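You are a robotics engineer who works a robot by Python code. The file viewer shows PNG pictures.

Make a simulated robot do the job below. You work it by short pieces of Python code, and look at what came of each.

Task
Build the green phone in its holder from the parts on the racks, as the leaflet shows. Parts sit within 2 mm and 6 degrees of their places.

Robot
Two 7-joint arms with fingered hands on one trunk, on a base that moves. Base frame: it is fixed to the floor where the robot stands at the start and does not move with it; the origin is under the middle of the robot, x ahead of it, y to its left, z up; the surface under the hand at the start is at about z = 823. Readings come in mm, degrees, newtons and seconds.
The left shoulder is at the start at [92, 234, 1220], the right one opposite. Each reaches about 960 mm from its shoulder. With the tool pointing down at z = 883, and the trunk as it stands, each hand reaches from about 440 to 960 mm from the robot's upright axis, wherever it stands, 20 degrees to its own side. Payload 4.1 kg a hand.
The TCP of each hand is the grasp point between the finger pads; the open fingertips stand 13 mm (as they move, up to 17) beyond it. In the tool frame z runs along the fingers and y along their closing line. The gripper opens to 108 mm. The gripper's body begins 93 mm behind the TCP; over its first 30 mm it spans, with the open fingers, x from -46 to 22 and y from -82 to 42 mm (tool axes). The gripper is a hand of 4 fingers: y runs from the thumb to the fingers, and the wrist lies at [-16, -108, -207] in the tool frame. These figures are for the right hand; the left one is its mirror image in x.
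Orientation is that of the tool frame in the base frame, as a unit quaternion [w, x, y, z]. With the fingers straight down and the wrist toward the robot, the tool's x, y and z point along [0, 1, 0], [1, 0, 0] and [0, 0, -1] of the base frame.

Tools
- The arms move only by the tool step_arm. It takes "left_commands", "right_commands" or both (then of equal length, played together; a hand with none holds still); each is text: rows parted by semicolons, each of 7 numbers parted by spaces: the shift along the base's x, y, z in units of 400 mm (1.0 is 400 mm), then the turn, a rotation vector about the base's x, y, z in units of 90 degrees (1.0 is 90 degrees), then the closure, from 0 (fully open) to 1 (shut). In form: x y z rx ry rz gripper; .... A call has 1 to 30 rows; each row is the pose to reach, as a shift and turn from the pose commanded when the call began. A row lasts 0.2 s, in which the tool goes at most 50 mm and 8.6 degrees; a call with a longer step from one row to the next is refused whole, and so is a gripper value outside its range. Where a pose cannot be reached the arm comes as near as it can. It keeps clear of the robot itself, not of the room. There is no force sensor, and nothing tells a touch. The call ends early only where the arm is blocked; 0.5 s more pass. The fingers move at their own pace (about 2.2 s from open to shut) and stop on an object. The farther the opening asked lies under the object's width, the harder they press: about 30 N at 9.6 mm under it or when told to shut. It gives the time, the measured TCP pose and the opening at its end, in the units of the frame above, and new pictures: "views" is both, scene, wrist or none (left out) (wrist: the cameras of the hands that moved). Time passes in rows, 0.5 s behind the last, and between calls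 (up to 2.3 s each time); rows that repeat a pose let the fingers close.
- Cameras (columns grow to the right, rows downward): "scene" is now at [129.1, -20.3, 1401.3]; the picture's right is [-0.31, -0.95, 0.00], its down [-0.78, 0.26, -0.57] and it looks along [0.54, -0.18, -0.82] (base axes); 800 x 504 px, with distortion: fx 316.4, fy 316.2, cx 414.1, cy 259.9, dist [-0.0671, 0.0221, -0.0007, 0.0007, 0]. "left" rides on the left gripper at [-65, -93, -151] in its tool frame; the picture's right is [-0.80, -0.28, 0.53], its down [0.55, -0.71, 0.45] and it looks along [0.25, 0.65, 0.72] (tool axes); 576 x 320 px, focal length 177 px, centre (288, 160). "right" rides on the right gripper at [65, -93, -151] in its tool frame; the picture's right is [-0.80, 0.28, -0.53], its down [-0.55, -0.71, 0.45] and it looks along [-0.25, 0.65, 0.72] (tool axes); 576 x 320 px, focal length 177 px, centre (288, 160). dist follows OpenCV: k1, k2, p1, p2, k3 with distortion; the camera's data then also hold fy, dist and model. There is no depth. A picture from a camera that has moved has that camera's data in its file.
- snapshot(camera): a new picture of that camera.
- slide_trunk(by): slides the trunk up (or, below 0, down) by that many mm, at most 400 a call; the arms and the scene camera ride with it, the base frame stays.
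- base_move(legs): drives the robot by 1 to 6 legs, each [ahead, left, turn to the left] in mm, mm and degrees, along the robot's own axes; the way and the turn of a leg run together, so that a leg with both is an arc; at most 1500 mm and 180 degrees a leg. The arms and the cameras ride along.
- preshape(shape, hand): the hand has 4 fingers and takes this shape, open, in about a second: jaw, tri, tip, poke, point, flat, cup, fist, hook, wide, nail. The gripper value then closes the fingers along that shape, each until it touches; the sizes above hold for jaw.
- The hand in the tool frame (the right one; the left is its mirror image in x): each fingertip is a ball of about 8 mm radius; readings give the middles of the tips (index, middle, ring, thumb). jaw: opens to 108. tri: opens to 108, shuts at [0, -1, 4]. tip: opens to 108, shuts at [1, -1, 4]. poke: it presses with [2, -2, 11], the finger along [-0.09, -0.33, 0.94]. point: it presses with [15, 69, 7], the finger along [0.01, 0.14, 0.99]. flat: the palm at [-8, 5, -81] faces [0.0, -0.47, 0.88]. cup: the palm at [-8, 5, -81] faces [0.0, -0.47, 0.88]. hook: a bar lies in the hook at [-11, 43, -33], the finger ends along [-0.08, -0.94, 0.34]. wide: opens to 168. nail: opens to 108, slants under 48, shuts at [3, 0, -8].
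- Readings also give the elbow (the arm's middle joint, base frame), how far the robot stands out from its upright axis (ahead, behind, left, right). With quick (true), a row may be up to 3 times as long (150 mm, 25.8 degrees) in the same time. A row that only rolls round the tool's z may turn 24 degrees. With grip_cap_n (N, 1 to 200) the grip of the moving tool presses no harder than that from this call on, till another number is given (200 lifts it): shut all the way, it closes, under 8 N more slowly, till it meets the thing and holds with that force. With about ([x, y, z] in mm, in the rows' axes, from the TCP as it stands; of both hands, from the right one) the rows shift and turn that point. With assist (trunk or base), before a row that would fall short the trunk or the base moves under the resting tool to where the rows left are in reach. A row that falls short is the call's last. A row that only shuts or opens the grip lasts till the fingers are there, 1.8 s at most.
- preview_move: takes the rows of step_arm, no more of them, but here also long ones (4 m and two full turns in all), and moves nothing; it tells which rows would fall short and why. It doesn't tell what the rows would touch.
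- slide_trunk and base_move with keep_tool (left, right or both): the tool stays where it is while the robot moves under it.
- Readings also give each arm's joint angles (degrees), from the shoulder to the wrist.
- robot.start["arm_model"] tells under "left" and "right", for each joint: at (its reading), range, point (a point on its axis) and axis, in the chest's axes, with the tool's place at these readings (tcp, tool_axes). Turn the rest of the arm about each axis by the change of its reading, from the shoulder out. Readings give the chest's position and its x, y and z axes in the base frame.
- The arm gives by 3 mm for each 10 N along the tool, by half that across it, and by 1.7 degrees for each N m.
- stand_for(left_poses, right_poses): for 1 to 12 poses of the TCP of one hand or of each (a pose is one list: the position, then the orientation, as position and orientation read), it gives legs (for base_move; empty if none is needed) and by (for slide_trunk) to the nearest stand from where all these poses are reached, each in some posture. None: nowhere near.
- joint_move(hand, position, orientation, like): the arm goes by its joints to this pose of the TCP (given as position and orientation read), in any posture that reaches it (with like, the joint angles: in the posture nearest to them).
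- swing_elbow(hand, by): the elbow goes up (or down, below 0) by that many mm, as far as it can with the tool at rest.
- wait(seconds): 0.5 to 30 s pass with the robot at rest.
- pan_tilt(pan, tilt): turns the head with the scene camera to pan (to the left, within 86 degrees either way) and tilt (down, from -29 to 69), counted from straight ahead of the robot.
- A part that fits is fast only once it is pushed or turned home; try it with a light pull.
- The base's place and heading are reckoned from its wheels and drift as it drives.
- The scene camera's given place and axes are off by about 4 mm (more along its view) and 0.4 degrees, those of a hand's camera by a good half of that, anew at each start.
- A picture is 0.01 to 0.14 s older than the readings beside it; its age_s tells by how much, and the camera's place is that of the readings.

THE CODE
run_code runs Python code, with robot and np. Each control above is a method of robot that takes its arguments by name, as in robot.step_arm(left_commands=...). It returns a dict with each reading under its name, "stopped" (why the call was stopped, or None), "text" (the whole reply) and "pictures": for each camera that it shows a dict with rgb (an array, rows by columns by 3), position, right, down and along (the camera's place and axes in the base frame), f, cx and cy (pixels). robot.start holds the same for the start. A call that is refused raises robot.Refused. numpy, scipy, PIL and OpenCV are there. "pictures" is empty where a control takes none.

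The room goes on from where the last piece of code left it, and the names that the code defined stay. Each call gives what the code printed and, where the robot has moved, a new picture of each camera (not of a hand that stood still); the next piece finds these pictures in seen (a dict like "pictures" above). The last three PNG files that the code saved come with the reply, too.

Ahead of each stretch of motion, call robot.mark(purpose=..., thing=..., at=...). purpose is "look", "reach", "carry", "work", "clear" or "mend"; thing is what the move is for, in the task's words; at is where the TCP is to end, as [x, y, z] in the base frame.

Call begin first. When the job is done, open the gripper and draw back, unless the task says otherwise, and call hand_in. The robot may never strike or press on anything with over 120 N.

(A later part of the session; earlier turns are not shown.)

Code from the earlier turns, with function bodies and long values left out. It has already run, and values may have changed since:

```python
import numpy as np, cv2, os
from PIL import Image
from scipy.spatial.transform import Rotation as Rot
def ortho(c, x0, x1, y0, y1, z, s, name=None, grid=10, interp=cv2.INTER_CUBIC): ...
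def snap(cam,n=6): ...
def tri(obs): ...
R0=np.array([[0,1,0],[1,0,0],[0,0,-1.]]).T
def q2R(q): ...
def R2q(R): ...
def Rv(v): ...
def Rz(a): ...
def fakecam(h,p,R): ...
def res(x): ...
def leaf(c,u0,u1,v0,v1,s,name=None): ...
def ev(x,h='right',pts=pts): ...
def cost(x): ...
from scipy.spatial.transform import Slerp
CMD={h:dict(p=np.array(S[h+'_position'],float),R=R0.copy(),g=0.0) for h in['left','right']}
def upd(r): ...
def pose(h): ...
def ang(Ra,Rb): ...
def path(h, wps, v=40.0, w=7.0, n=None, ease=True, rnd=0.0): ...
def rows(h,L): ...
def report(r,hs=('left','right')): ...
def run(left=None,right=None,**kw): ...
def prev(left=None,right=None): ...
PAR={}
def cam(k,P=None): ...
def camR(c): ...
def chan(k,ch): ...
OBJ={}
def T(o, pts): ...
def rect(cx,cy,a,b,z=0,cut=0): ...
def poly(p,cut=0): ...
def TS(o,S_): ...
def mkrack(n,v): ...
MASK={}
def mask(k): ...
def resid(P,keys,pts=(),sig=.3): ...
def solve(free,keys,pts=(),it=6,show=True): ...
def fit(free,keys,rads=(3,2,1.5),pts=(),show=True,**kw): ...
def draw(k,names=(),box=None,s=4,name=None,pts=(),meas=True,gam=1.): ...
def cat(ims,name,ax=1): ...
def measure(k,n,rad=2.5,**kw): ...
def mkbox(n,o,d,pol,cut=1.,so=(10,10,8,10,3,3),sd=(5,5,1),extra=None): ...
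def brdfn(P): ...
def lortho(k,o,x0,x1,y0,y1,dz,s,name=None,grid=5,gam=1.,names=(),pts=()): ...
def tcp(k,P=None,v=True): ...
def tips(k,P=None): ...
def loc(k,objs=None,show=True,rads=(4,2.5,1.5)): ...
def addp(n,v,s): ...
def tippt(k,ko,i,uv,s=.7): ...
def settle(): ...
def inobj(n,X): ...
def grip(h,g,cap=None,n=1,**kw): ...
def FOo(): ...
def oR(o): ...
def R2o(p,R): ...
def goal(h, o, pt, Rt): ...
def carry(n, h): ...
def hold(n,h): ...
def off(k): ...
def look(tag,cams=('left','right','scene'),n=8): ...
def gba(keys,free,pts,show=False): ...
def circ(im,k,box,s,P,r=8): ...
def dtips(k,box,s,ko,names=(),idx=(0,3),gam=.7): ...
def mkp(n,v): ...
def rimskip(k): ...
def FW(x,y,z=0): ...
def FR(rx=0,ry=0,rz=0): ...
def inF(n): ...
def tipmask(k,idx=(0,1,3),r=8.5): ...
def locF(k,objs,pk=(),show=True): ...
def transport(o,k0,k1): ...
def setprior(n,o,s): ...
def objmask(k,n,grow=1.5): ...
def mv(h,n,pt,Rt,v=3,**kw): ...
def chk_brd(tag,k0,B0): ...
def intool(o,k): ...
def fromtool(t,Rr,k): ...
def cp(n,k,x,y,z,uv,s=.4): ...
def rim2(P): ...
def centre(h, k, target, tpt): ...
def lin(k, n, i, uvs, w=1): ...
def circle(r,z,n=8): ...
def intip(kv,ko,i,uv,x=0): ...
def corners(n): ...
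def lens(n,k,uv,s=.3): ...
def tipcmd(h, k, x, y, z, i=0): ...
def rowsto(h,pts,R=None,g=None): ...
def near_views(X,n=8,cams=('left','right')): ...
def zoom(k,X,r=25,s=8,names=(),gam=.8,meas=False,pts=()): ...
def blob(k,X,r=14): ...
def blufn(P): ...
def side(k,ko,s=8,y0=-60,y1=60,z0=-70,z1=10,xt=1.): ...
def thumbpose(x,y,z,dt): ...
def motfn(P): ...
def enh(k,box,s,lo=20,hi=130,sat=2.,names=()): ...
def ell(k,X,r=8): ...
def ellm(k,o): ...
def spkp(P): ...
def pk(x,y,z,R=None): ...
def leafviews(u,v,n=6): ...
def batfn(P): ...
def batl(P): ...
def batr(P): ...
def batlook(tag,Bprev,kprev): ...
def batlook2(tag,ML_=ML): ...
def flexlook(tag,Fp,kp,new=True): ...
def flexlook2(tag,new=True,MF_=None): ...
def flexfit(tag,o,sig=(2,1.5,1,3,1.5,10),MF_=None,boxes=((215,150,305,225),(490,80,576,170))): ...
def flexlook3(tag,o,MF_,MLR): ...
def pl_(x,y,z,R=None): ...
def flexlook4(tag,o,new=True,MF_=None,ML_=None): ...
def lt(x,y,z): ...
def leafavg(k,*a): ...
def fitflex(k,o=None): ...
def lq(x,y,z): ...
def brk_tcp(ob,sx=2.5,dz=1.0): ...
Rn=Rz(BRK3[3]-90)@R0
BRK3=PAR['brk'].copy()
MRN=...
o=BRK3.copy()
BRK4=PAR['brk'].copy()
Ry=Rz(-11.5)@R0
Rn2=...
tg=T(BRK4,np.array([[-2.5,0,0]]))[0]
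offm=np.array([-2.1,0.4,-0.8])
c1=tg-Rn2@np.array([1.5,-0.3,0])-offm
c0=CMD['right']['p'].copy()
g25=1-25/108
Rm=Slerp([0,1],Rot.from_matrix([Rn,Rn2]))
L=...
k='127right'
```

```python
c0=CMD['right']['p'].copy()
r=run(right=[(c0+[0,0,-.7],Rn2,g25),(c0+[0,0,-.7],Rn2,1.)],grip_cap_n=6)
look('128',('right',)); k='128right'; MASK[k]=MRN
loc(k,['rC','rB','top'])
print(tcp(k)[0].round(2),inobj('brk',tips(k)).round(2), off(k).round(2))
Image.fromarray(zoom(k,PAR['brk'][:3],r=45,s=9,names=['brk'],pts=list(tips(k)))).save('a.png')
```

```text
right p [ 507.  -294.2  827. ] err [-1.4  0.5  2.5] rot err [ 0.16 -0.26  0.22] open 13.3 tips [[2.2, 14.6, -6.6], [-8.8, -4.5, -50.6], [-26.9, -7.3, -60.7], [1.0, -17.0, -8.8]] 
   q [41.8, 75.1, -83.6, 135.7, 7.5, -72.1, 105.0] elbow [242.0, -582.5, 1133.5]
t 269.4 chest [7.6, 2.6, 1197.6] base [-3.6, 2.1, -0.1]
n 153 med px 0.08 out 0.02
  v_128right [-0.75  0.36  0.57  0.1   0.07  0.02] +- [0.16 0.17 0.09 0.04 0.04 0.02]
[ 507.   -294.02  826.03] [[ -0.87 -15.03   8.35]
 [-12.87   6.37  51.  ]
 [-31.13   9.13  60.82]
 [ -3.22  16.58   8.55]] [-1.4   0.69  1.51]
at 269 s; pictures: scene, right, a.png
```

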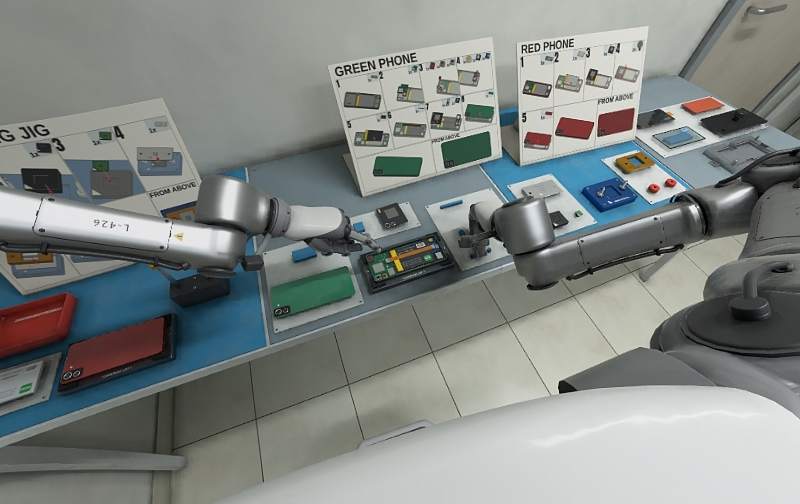

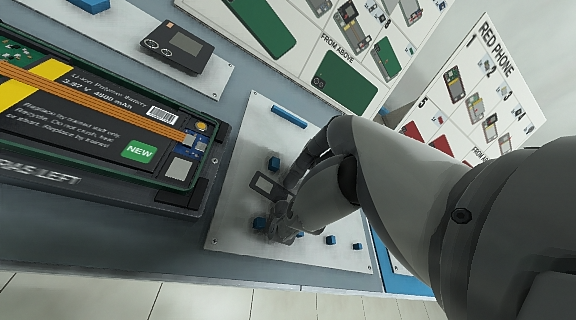

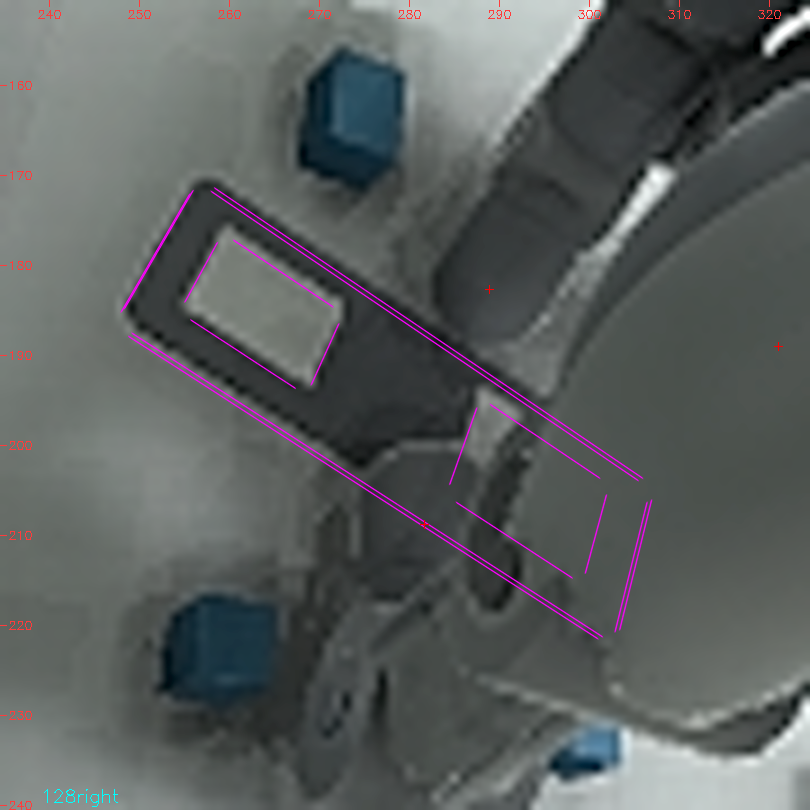

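```python
c0=CMD['right']['p'].copy()
robot.mark(purpose='carry',thing='bracket',at=FW(0,-68.2,9).tolist())
r=run(right=rowsto('right',[c0+[0,0,4],c0+[0,0,11],c0+[0,0,19]]))
look('129',('right',)); k='129right'; MASK[k]=MRN
loc(k,['rC','rB','top'])
o=transport(np.r_[BRK4[:2]+[.5,0],826.4,BRK4[3:]],'128right',k); setprior('brk',o,[2,2,1.5,3,4,3])
fit(['brk'],[(k,'brk')],rads=(3,2,1.5)); print((PAR['brk']-o).round(2))
print(inobj('brk',tips(k)).round(2), intool(PAR['brk'],k)[0].round(2))
Image.fromarray(zoom(k,PAR['brk'][:3],r=45,s=9,names=['brk'],pts=list(tips(k)),meas=True)).save('a.png')
```

```text
right p [ 505.9 -294.6  843.7] err [-2.5  0.1  0.2] rot err [ 0.01 -0.08  0.22] open 0.0 tips [[2.8, 7.1, -6.9], [-8.8, -4.5, -50.6], [-26.9, -7.3, -60.7], [2.2, -8.9, -8.7]] 
   q [43.7, 76.3, -84.0, 137.4, 9.2, -72.9, 105.0] elbow [244.5, -584.9, 1146.7]
t 270.5 chest [8.9, 1.9, 1201.5] base [-3.6, 2.1, -0.1]
n 155 med px 0.059 out 0.0
  v_129right [-0.67 -0.32 -0.31 -0.    0.05  0.06] +- [0.15 0.19 0.1  0.04 0.04 0.02]
n 5 med px 0.127 out 0.2
  brk [ 510.16 -287.52  843.93   78.01   -3.66    1.44] +- [1.18 0.54 1.33 2.42 3.57 2.74]
[ 2.7   2.27  0.96  1.4  -3.65  1.36]
[[ -3.74  -5.21   5.6 ]
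 [-16.75   6.22  48.95]
 [-35.17   8.81  58.52]
 [ -4.57  10.78   7.4 ]] [ 6.43  1.93 -1.18]
at 270 s; pictures: scene, right, a.png
```

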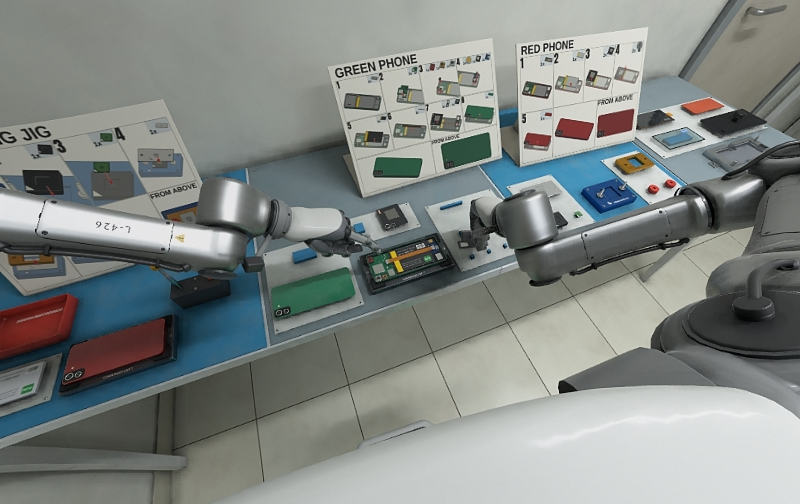

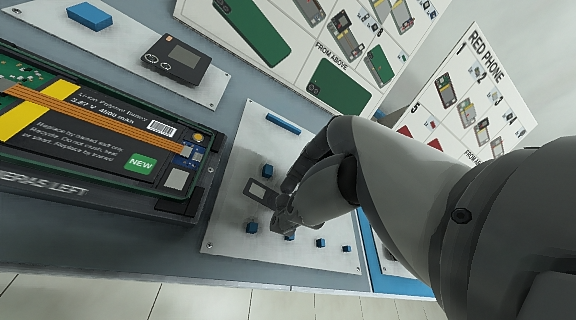

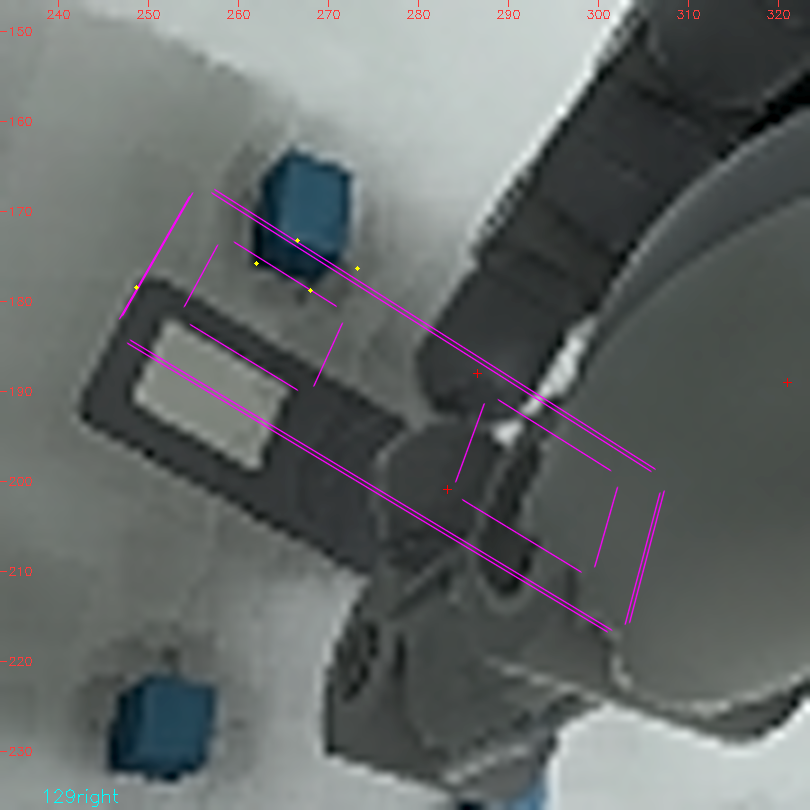

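```python
k='129right'
MASK[k]=[[(279,186),(286,168),(305,138),(330,112),(365,112),(470,163),(576,138),(576,320),(425,320),(420,280),(362,214),(328,228),(298,236),(292,240),(268,236),(268,216),(274,208),(274,195)]]
setprior('brk',[506,-290,825.2,82,0,0],[5,5,.1,6,.1,.1]); fit(['brk'],[(k,'brk')],rads=(5,3,2,1.5))
BRK5=PAR['brk'].copy()
print(PAR['rC'],PAR['rCd'],OBJ['rC'][0](PAR).round(1))
a=enh(k,(190,235,290,285),10,lo=40,hi=220,sat=1.)
b=enh('115left',(330,155,430,215),10,lo=40,hi=230,sat=1.)
cat([a,b],'a.png',0)
draw(k,['brk','rC'],(150,80,420,320),4,name='b.png',meas=False);
```

```text
n 16 med px 0.084 out 0.0
  brk [ 509.65 -290.03  825.2    80.38    0.      0.  ] +- [0.28 0.17 0.1  0.79 0.1  0.1 ]
[ 555.42070911 -323.93963118  823.6723421     3.47007818] [208.22701216 190.15879414] [[[ 664.9 -409.5  823.7]
  [ 653.8 -225.7  823.7]]

 [[ 650.6 -222.9  823.7]
  [ 448.7 -235.2  823.7]]

 [[ 445.9 -238.3  823.7]
  [ 457.1 -422.2  823.7]]

 [[ 460.2 -425.   823.7]
  [ 662.1 -412.7  823.7]]]
at 270 s; pictures: a.png, b.png
```

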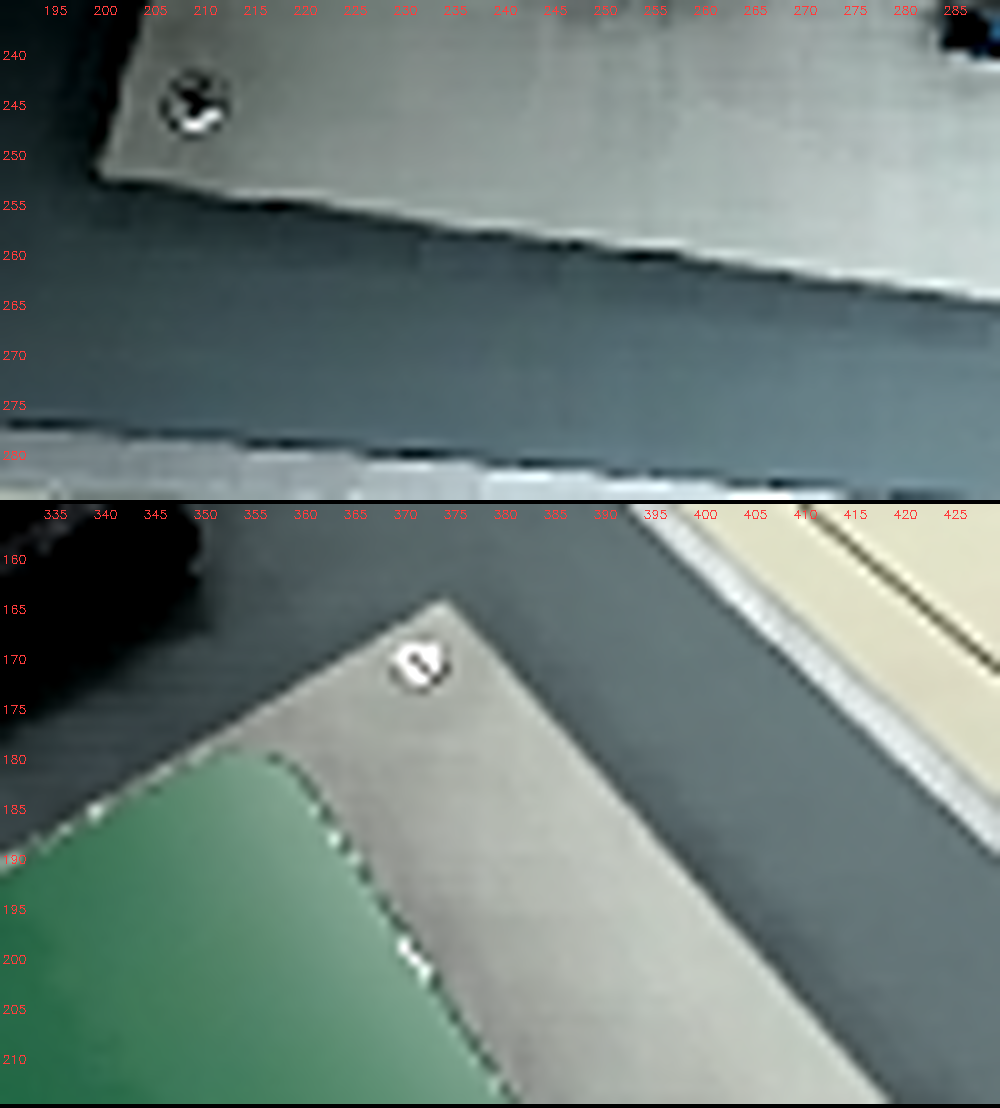

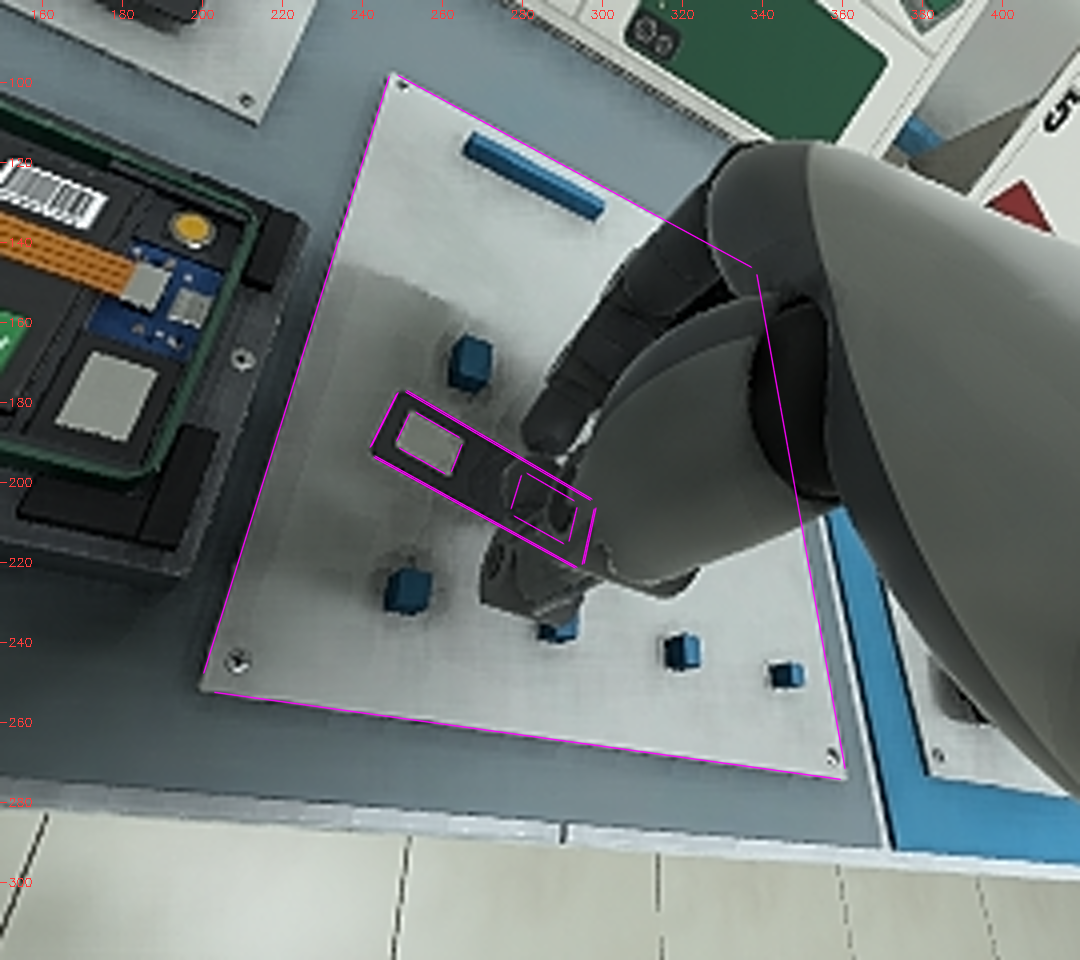

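```python
print(near_views([510,-430,824],14))
O0=np.array([0,0,0,0,0,0.])
ims=[]
for kk in ['66right','110right','129right']:
    ims.append(lortho(kk,O0,410,600,-520,-340,824.3,3.2,grid=20))
cat(ims,'a.png');
```

```text
[(111, 164, '9right', [102.0, 209.0], 71), (120, 175, '8right', [107.0, 214.0], 73), (123, 179, '10right', [108.0, 215.0], 73), (123, 179, '14right', [108.0, 215.0], 73), (123, 179, '19right', [107.0, 215.0], 73), (123, 180, '11right', [108.0, 215.0], 73), (123, 180, '18right', [108.0, 215.0], 73), (123, 180, '22right', [108.0, 216.0], 73), (123, 180, '25right', [108.0, 216.0], 73), (231, 274, '124right', [370.0, 237.0], 35), (231, 274, '125right', [370.0, 237.0], 35), (234, 277, '126right', [367.0, 238.0], 35), (239, 350, '84right', [401.0, 313.0], 31), (240, 279, '127right', [367.0, 228.0], 32)]
at 270 s; pictures: a.png
```

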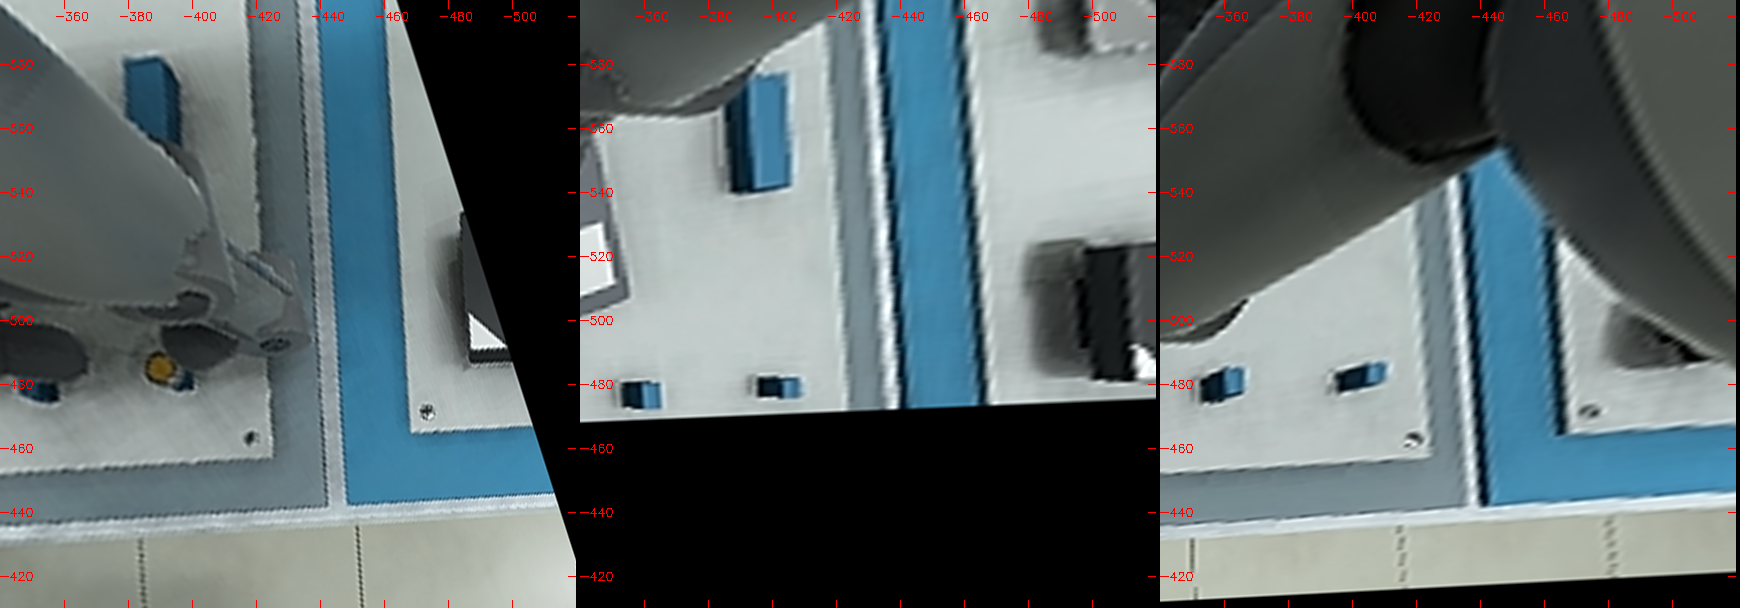

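```python
k='129right'
tg=T(BRK5,np.array([[-4,0,0]]))[0]; tg[2]=824.5
c1=centre('right',k,tg,[2.5,-0.9,0]); c0=CMD['right']['p'].copy(); print(c0,c1,off(k))
robot.mark(purpose='mend',thing='bracket (slide it over the rack edge to get under it)',at=[512,-418,826])
d1=np.array([-1.5,-20,0])
L=rowsto('right',[c0+(c1-c0)*[.6,.6,.4],c0+(c1-c0)*[1,1,.75],c1+[0,0,1],c1,c1+d1*.2,c1+d1*.6,c1+d1])
r=run(right=L)
look('130',('right',)); k='130right'; MASK[k]=MASK['129right']
loc(k,['rC','rB','top'])
o=BRK5.copy(); o[:2]+=d1[:2]; PAR['brk']=o
print(tcp(k)[0].round(2),inobj('brk',tips(k)).round(2), off(k).round(2))
Image.fromarray(zoom(k,PAR['brk'][:3],r=50,s=8,names=['brk'],pts=list(tips(k)))).save('a.png')
```

```text
[ 508.39873848 -294.71307711  843.51831456] [ 510.68690157 -297.86018828  825.46351605] [-1.31355368  1.25737888 -0.91621823]
right p [ 509.1 -316.6  829. ] err [-0.1  1.3  3.5] rot err [ 0.17 -0.1   0.22] open 0.0 tips [[3.5, 5.2, -6.9], [-8.6, -3.1, -62.7], [-26.6, -3.6, -70.4], [2.0, -6.1, -9.5]] 
   q [41.0, 78.2, -83.4, 134.4, 7.3, -67.7, 104.7] elbow [226.8, -593.3, 1148.2]
t 272.4 chest [8.6, 2.4, 1201.5] base [-3.6, 2.2, -0.1]
n 154 med px 0.079 out 0.02
  v_130right [ 0.32 -0.14  0.08  0.05 -0.02  0.03] +- [0.16 0.17 0.09 0.04 0.04 0.02]
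[ 508.74 -315.63  827.73] [[ -2.1   -6.38   9.76]
 [-14.17   5.64  64.89]
 [-32.18   7.13  72.44]
 [ -3.28   5.09  11.66]] [-0.45  2.23  2.27]
at 272 s; pictures: scene, right, a.png
```

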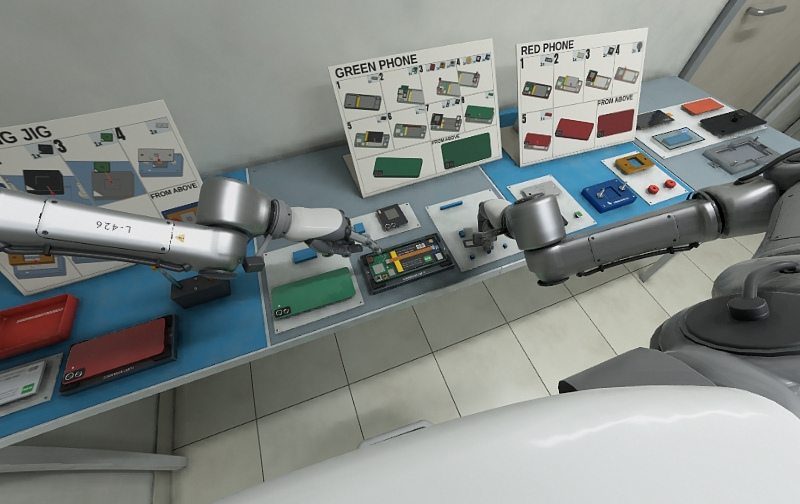

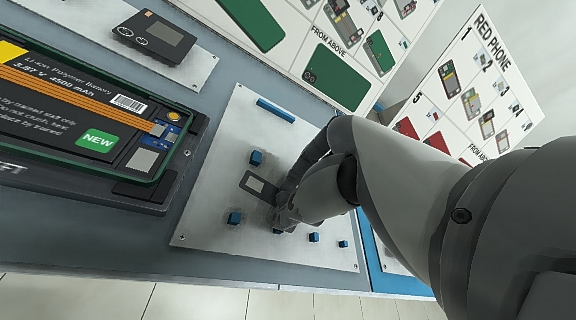

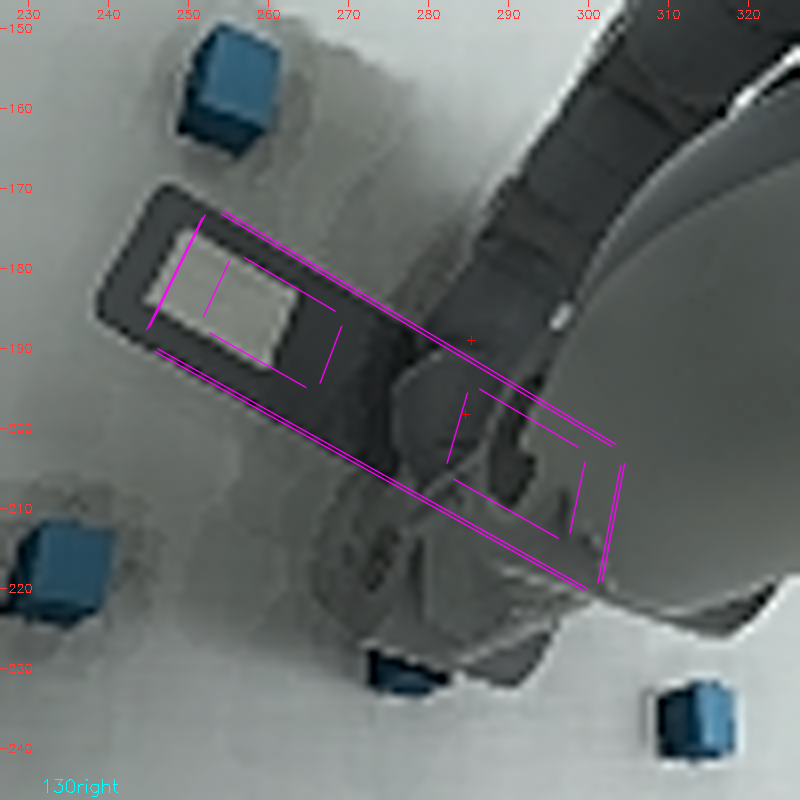

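```python
setprior('brk',[509,-302,825.2,80.4,0,0],[5,5,.1,6,.1,.1]); fit(['brk'],[(k,'brk')],rads=(4,3,2,1.5))
print(inobj('brk',tips(k))[[0,3]].round(2)); b0=PAR['brk'].copy()
c0=CMD['right']['p'].copy(); d1=np.array([-1.0,-40,0.6])
r=run(right=rowsto('right',[c0+d1*f for f in (.1,.3,.5,.7,.9,1.)]))
look('131',('right',)); k='131right'; MASK[k]=MASK['129right']
loc(k,['rC','rB','top'])
o=b0.copy(); o[:2]+=d1[:2]; PAR['brk']=o
print(tcp(k)[0].round(2),inobj('brk',tips(k)).round(2), off(k).round(2))
Image.fromarray(zoom(k,PAR['brk'][:3],r=60,s=7,names=['brk'],pts=list(tips(k)))).save('a.png')
```

```text
n 17 med px 0.082 out 0.0
  brk [ 508.89 -302.92  825.19   80.36    0.01    0.  ] +- [0.23 0.15 0.1  0.65 0.1  0.1 ]
[[ -9.24  -6.85   9.76]
 [-10.42   4.63  11.66]]
right p [ 507.3 -354.5  830. ] err [-0.9  3.4  3.9] rot err [0.28 0.13 0.13] open 0.0 tips [[3.5, 5.2, -6.9], [-8.6, -3.1, -62.7], [-26.6, -3.6, -70.4], [2.0, -6.1, -9.5]] 
   q [38.7, 83.4, -82.2, 132.6, 7.0, -60.7, 104.1] elbow [200.9, -604.4, 1171.3]
t 274.0 chest [7.5, 4.5, 1202.2] base [-3.6, 2.2, -0.1]
n 142 med px 0.071 out 0.03
  v_131right [ 1.01  1.32 -0.08  0.05  0.04 -0.05] +- [0.19 0.15 0.1  0.04 0.05 0.03]
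[ 506.9  -353.58  828.35] [[ -7.35  -5.71  10.35]
 [-19.3    6.12  65.54]
 [-37.29   7.61  73.13]
 [ -8.51   5.76  12.3 ]] [-1.29  4.28  2.28]
at 274 s; pictures: scene, right, a.png
```

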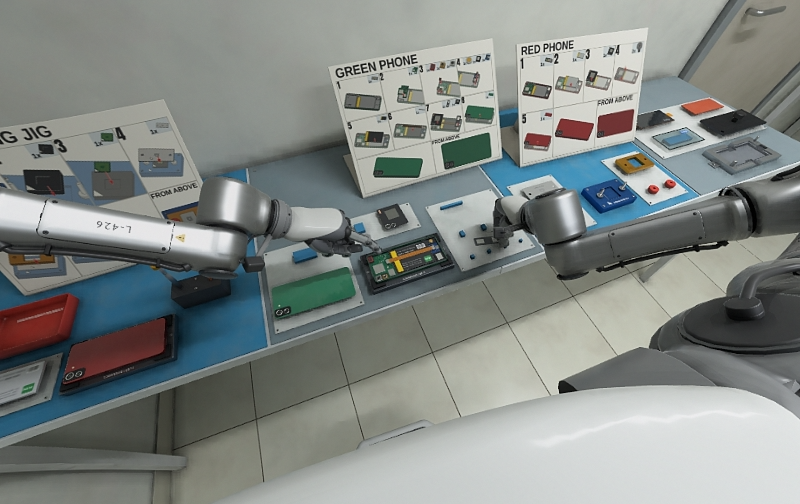

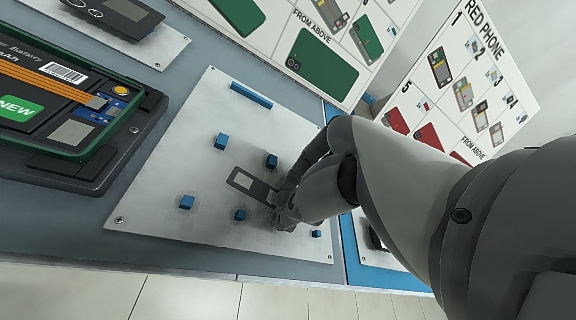

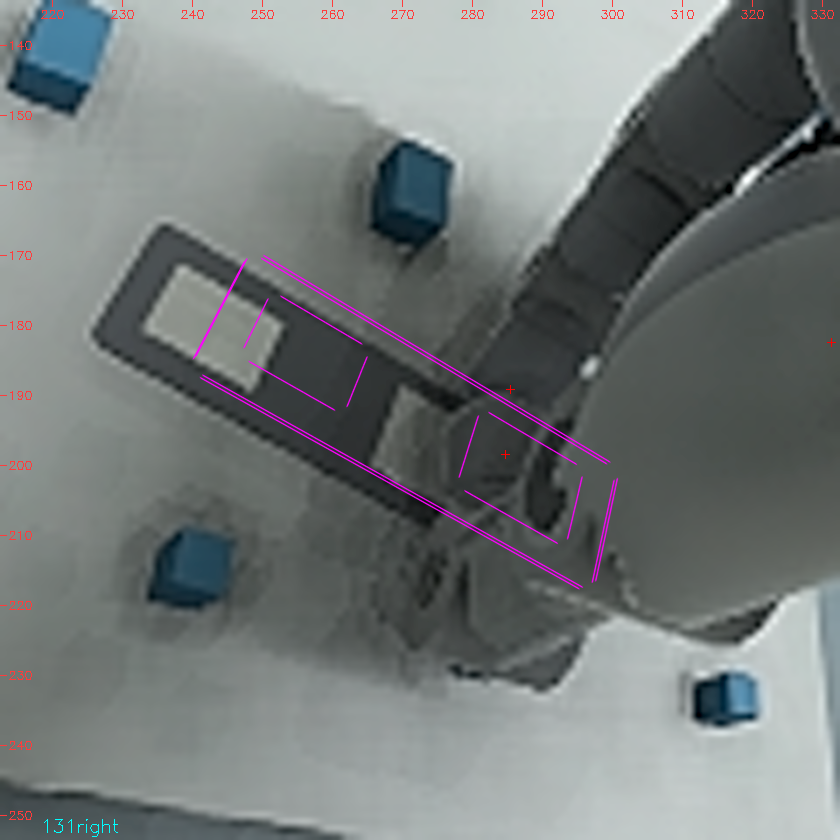

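```python
setprior('brk',[507,-328,825.2,80.4,0,0],[5,5,.1,6,.1,.1]); fit(['brk'],[(k,'brk')],rads=(4,3,2,1.5))
print(inobj('brk',tips(k))[[0,3]].round(2)); BRK6=PAR['brk'].copy()
look('131',('left','scene'))
MASK['131left']=MASK['109left']; locF('131left',['rim2','batl','back'],show=False)
a=zoom('131left',tips(k)[0],r=30,s=11,pts=list(tips(k)[[0,3]]))
b=zoom('112left',tips('112right')[0],r=30,s=11,pts=list(tips('112right')[[0,3]]))
cat([a,b],'a.png')
# side ortho of the free right hand (picture 112left) in the tool's y-z plane
p,R=tcp('112right'); o=R2o(p,np.stack([-R[:,2],R[:,1]*-1,np.cross(-R[:,2],-R[:,1])],1))
lortho('112left',o,-10,70,-60,60,-1,9,name='b.png',grid=10,gam=.8,pts=list(tips('112right')[[0,3]]));
```

```text
n 22 med px 0.07 out 0.0
  brk [ 506.56 -329.03  825.19   80.35    0.01    0.  ] +- [0.13 0.13 0.1  0.38 0.1  0.1 ]
[[-20.82  -9.35  10.35]
 [-21.98   2.12  12.3 ]]
at 277 s; pictures: a.png, b.png
```

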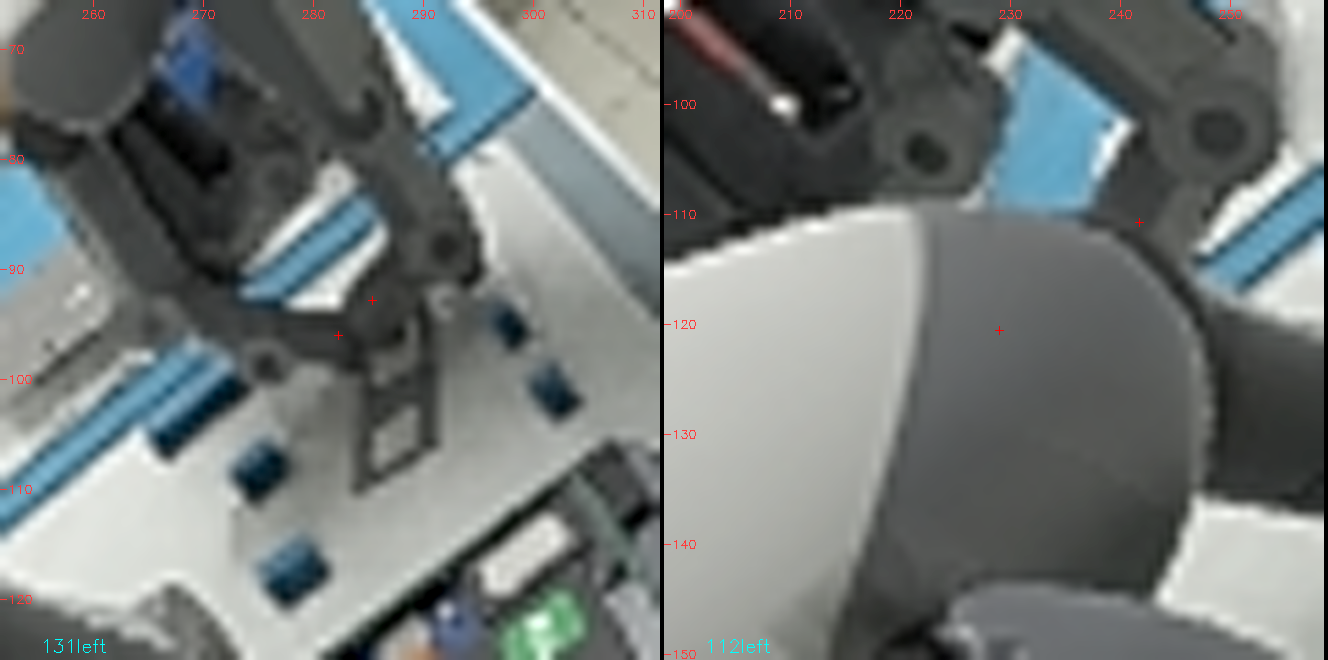

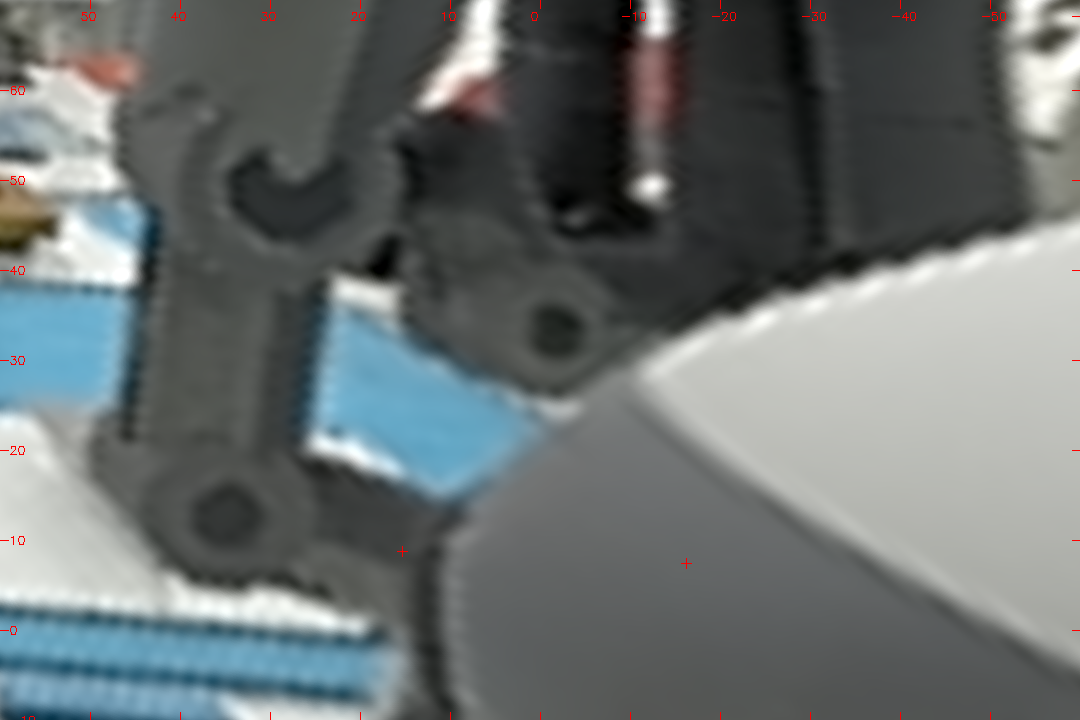

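```python
Rq=Rz(-11.5)@R0
TIPK=np.array([2.9,-1.5,2.2]); offq=np.array([-1.7,0.6,-0.8])
def pq(X): return np.array(X,float)-Rq@TIPK-offq
s0=T(BRK6,np.array([[11,0,0]]))[0]
c0=CMD['right']['p'].copy(); h1=pq([s0[0],s0[1],858])
L=path('right',[(c0+[0,-1,10],None,None,6),(h1,Rq,None,16)],rnd=.4); print(len(L))
r=run(right=L)
r=robot.preshape(shape='poke',hand='right'); upd(r); CMD['right']['g']=0.
print(r['right_fingertips'],r['right_opening'])
pa=pq([s0[0],s0[1],833.0]); d1=np.array([2.0,-50,0])
L=rowsto('right',[h1+(pa-h1)*f for f in (.3,.65,.88,1.)]+[pa+d1*f for f in (.1,.35,.65,.9,1.)])
r=run(right=L)
look('132',('right',)); k='132right'; MASK[k]=MASK['81right']
loc(k,['rC','rB','top'])
o=BRK6.copy(); o[:2]+=d1[:2]; PAR['brk']=o
print(tcp(k)[0].round(2),inobj('brk',tips(k)).round(2), off(k).round(2))
Image.fromarray(zoom(k,PAR['brk'][:3],r=60,s=7,names=['brk','rC'],pts=list(tips(k)))).save('a.png')
```

```text
6
right p [ 508.2 -322.   861.3] err [-2.8 -0.1  0.3] rot err [-0.18 -0.15  0.05] open 0.0 tips [[3.5, 5.2, -6.9], [-9.3, -3.0, -61.9], [-27.6, -6.0, -68.9], [2.2, -6.4, -8.4]] 
   q [45.6, 81.8, -82.0, 137.6, 17.4, -67.6, 101.3] elbow [224.3, -593.7, 1178.1]
t 280.4 chest [8.8, 2.3, 1203.0] base [-3.6, 2.1, -0.1]
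[[2.5, 3.5, 4.3], [-9.4, -4.0, -48.2], [-26.6, -8.1, -53.4], [7.0, -1.1, -42.6]] 0.0
right p [ 511.7 -369.9  839.4] err [-1.3  2.   3.4] rot err [ 0.13 -0.34  0.05] open 0.0 tips [[3.9, -0.9, 3.3], [-8.0, -4.0, -51.5], [-26.8, -7.7, -59.2], [5.4, -4.3, -43.6]] 
   q [41.6, 85.7, -82.7, 131.5, 13.7, -57.0, 100.8] elbow [200.6, -602.5, 1195.4]
t 284.3 chest [8.8, 3.4, 1206.3] base [-3.6, 2.1, -0.1]
n 141 med px 0.081 out 0.01
  v_132right [-0.31  0.08  0.17  0.04  0.02 -0.04] +- [0.22 0.2  0.12 0.04 0.05 0.04]
[ 512.36 -370.17  838.01] [[ 13.3   -1.5    9.53]
 [  1.31   2.21  64.28]
 [-17.39   6.53  71.89]
 [ 14.74   2.06  56.42]] [-0.63  1.75  2.01]
at 284 s; pictures: scene, right, a.png
```

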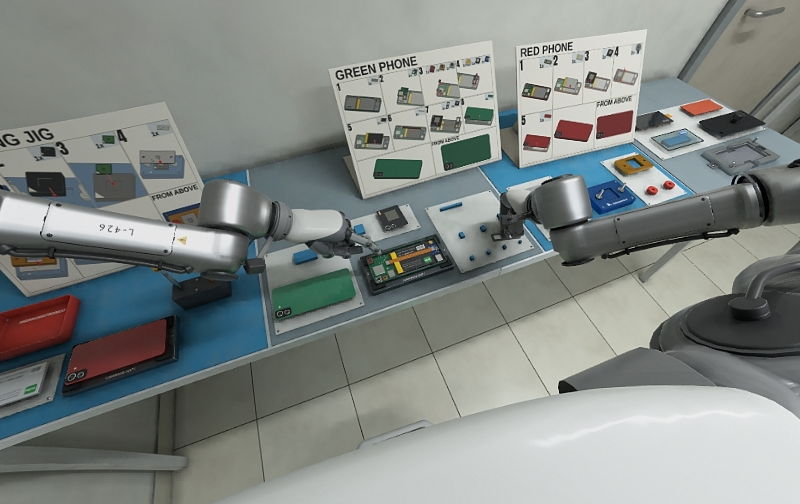

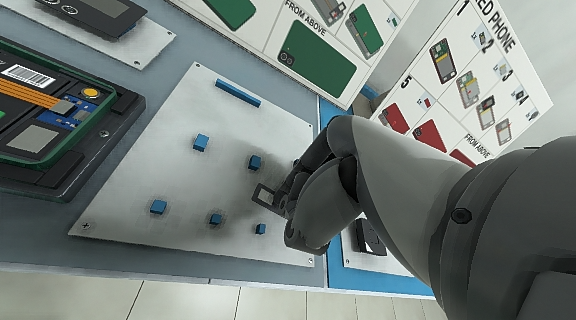

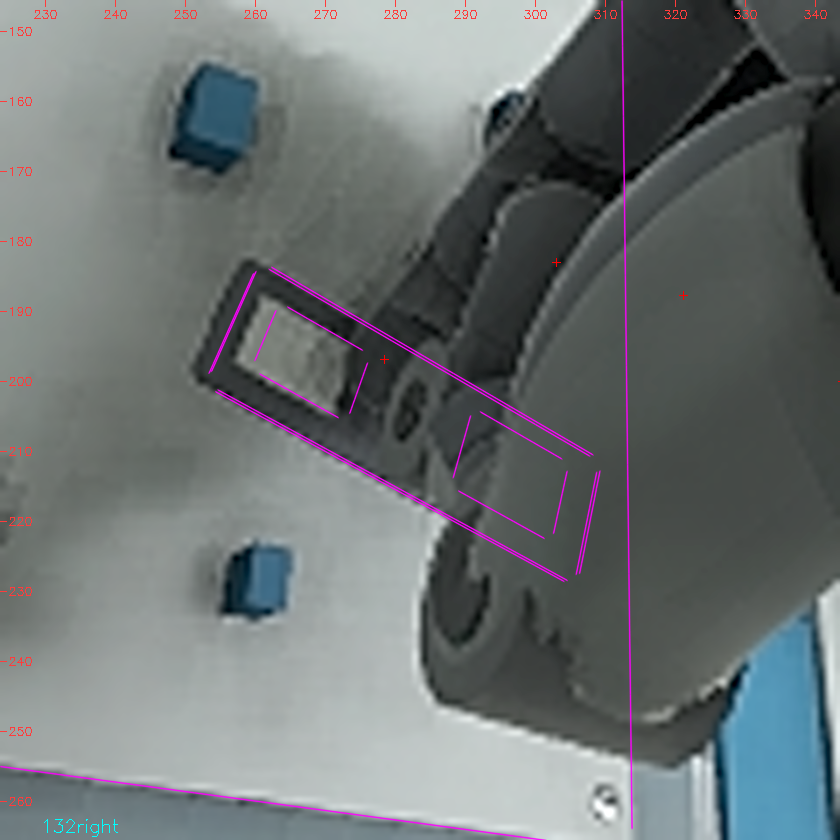

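```python
MASK[k]=[[(270,196),(276,186),(298,152),(330,112),(365,112),(470,163),(576,138),(576,320),(425,320),(420,280),(362,214),(328,250),(320,258),(284,249),(282,222),(276,212)]]
setprior('brk',[508.5,-376,825.2,80.4,0,0],[5,5,.1,6,.1,.1]); fit(['brk'],[(k,'brk')],rads=(4,3,2,1.5))
b0=PAR['brk'].copy(); print(inobj('brk',tips(k))[0].round(2))
d1=np.array([1.0,-417.3-b0[1],0.3]); c0=CMD['right']['p'].copy(); print(d1)
r=run(right=rowsto('right',[c0+d1*f for f in (.1,.35,.62,.85,.96,1.)]))
look('133',('right',)); k='133right'; MASK[k]=MASK['132right']
loc(k,['rC','rB'])
o=b0.copy(); o[:2]+=d1[:2]; setprior('brk',o,[5,5,.1,6,.1,.1]); fit(['brk'],[(k,'brk')],rads=(4,3,2,1.5))
print(tcp(k)[0].round(2),inobj('brk',tips(k)).round(2), off(k).round(2))
Image.fromarray(zoom(k,PAR['brk'][:3],r=60,s=7,names=['brk','rC'],pts=list(tips(k)))).save('a.png')
```

```text
n 11 med px 0.062 out 0.0
  brk [ 508.78 -376.16  825.2    80.4     0.      0.  ] +- [0.49 0.2  0.1  1.25 0.1  0.1 ]
[10.43 -1.77  9.53]
[  1.        -41.1436181   0.3      ]
right p [ 512.5 -413.5  839.9] err [-1.5 -0.4  3.6] rot err [ 0.04 -0.41 -0.11] open 0.0 tips [[2.0, 1.3, 3.3], [-8.0, -4.0, -51.5], [-26.8, -7.7, -59.2], [5.4, -4.3, -43.6]] 
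   q [39.4, 90.1, -81.7, 128.3, 13.8, -49.4, 99.4] elbow [178.3, -610.2, 1213.1]
t 286.0 chest [8.5, 3.3, 1206.3] base [-3.6, 2.1, -0.1]
n 122 med px 0.057 out 0.0
  v_133right [ 0.79  0.22  0.21 -0.06  0.02 -0.  ] +- [0.22 0.15 0.11 0.03 0.05 0.03]
n 11 med px 0.066 out 0.0
  brk [ 510.05 -418.63  825.19   80.66    0.01    0.  ] +- [0.5  0.2  0.1  1.27 0.1  0.1 ]
[ 512.46 -412.31  838.17] [[  8.58  -2.74   9.69]
 [ -1.39   3.25  64.43]
 [-20.06   7.7   72.04]
 [ 12.04   3.    56.57]] [-1.54  0.75  1.87]
at 286 s; pictures: scene, right, a.png
```

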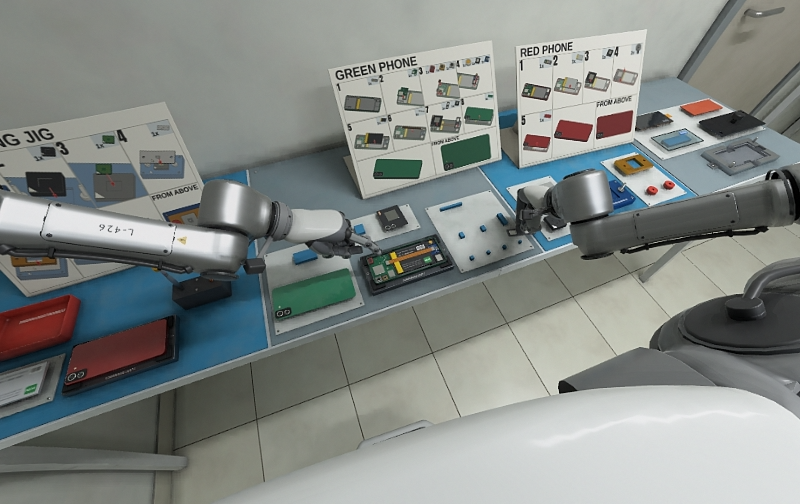

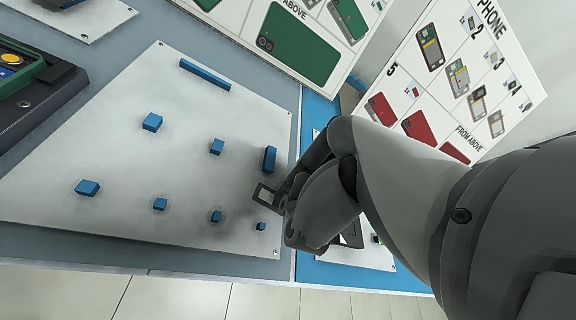

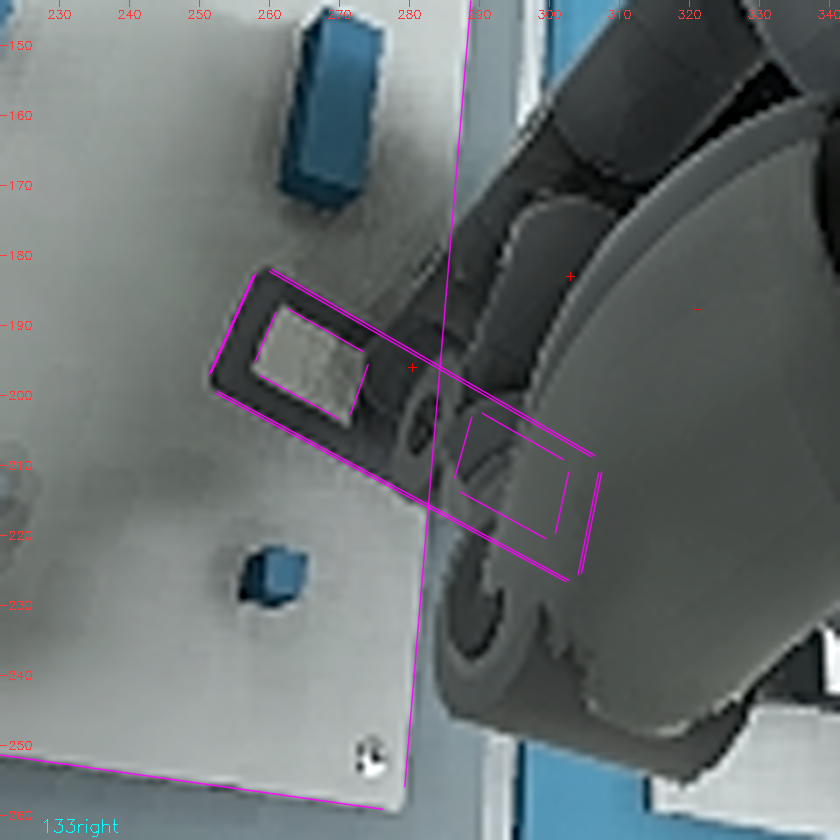

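```python
BRK7=PAR['brk'].copy()
Ry=Rz(BRK7[3]-90+1.0)@R0
for sgn in (1,-1):
    Rn3=Rv(sgn*3.0*Ry[:,0])@Ry
    if (Rn3@np.array([0,-20,0]))[2]<0: break
tg=T(BRK7,np.array([[-14.5,0,0]]))[0]; tg[2]=823.8
offm=np.array([-1.7,0.6,-0.8])
cg=tg-Rn3@np.array([1.0,-0.3,0])-offm
robot.mark(purpose='reach',thing='bracket (overhanging half)',at=(cg+offm).tolist())
c0=CMD['right']['p'].copy(); h1=cg+[0,0,40]
sl=Slerp([0,1],Rot.from_matrix([Rq,Rn3]))
L=rowsto('right',[c0+[0,.3,1.6],c0+[0,.5,3.4],c0+[0,.5,7]])+[(c0+(h1-c0)*[f*f,f*f,.25+.75*f],sl(f).as_matrix(),0.) for f in (.4,.8,1.)]
pv=prev(right=L+[(cg,Rn3,0.)])
r=run(right=L)
r=robot.preshape(shape='nail',hand='right'); upd(r); CMD['right']['g']=0.
h2=cg+[0,0,11]
L=[(h1+(h2-h1)*f,Rn3,g25) for f in (.05,.14,.25,.37,.5,.62,.74,.84,.92,.98,1.)]
r=run(right=L,grip_cap_n=5)
look('134',('right',)); k='134right'; MASK[k]=MASK['123right']
loc(k,['rC','rB'])
setprior('brk',BRK7,[2,2,.1,3,.1,.1]); fit(['brk'],[(k,'brk')],rads=(3,2,1.5))
print(tcp(k)[0].round(2),inobj('brk',tips(k)).round(2), off(k).round(2))
Image.fromarray(zoom(k,PAR['brk'][:3],r=60,s=7,names=['brk','rC'],pts=list(tips(k)))).save('a.png')
```

```text
every row is in reach
right fingertips at the last pose, as now bent (base frame): [[509.0, -434.0, 822.0], [500.0, -443.0, 875.0], [493.0, -461.0, 883.0], [502.0, -429.0, 868.0]]
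right p [ 508.3 -435.5  865.6] err [-1.2 -0.9  1. ] rot err [ 0.21 -0.1   0.07] open 0.0 tips [[2.4, -2.3, 2.8], [-8.0, -4.0, -51.5], [-26.8, -7.7, -59.2], [5.4, -4.3, -43.6]] 
   q [37.4, 96.0, -80.1, 128.9, 10.2, -42.4, 99.1] elbow [151.1, -617.2, 1244.5]
t 287.6 chest [7.6, 0.4, 1205.4] base [-3.6, 2.1, -0.1]
right p [ 506.8 -433.7  835.2] err [-2.7  0.9 -0.4] rot err [ 0.21 -0.1   0.07] open 26.6 tips [[2.1, 19.9, -7.9], [-9.4, -4.3, -51.4], [-26.5, -8.0, -59.9], [0.4, -22.0, -8.5]] 
   q [34.2, 92.9, -79.8, 125.7, 5.8, -42.0, 101.3] elbow [160.8, -614.4, 1221.2]
t 291.2 chest [7.7, 0.5, 1205.4] base [-3.6, 2.1, -0.1]
n 112 med px 0.035 out 0.0
  v_134right [ 0.62  0.62 -0.75  0.    0.03 -0.06] +- [0.21 0.14 0.14 0.03 0.05 0.03]
n 23 med px 0.092 out 0.0
  brk [ 509.28 -419.39  825.18   80.13    0.02    0.  ] +- [0.12 0.14 0.1  0.33 0.1  0.1 ]
[ 507.   -434.82  834.46] [[-12.97 -19.77  18.25]
 [-25.49   6.38  60.32]
 [-42.75  10.04  68.5 ]
 [-15.88  22.03  16.58]] [-2.55 -0.24 -1.15]
at 291 s; pictures: scene, right, a.png
```

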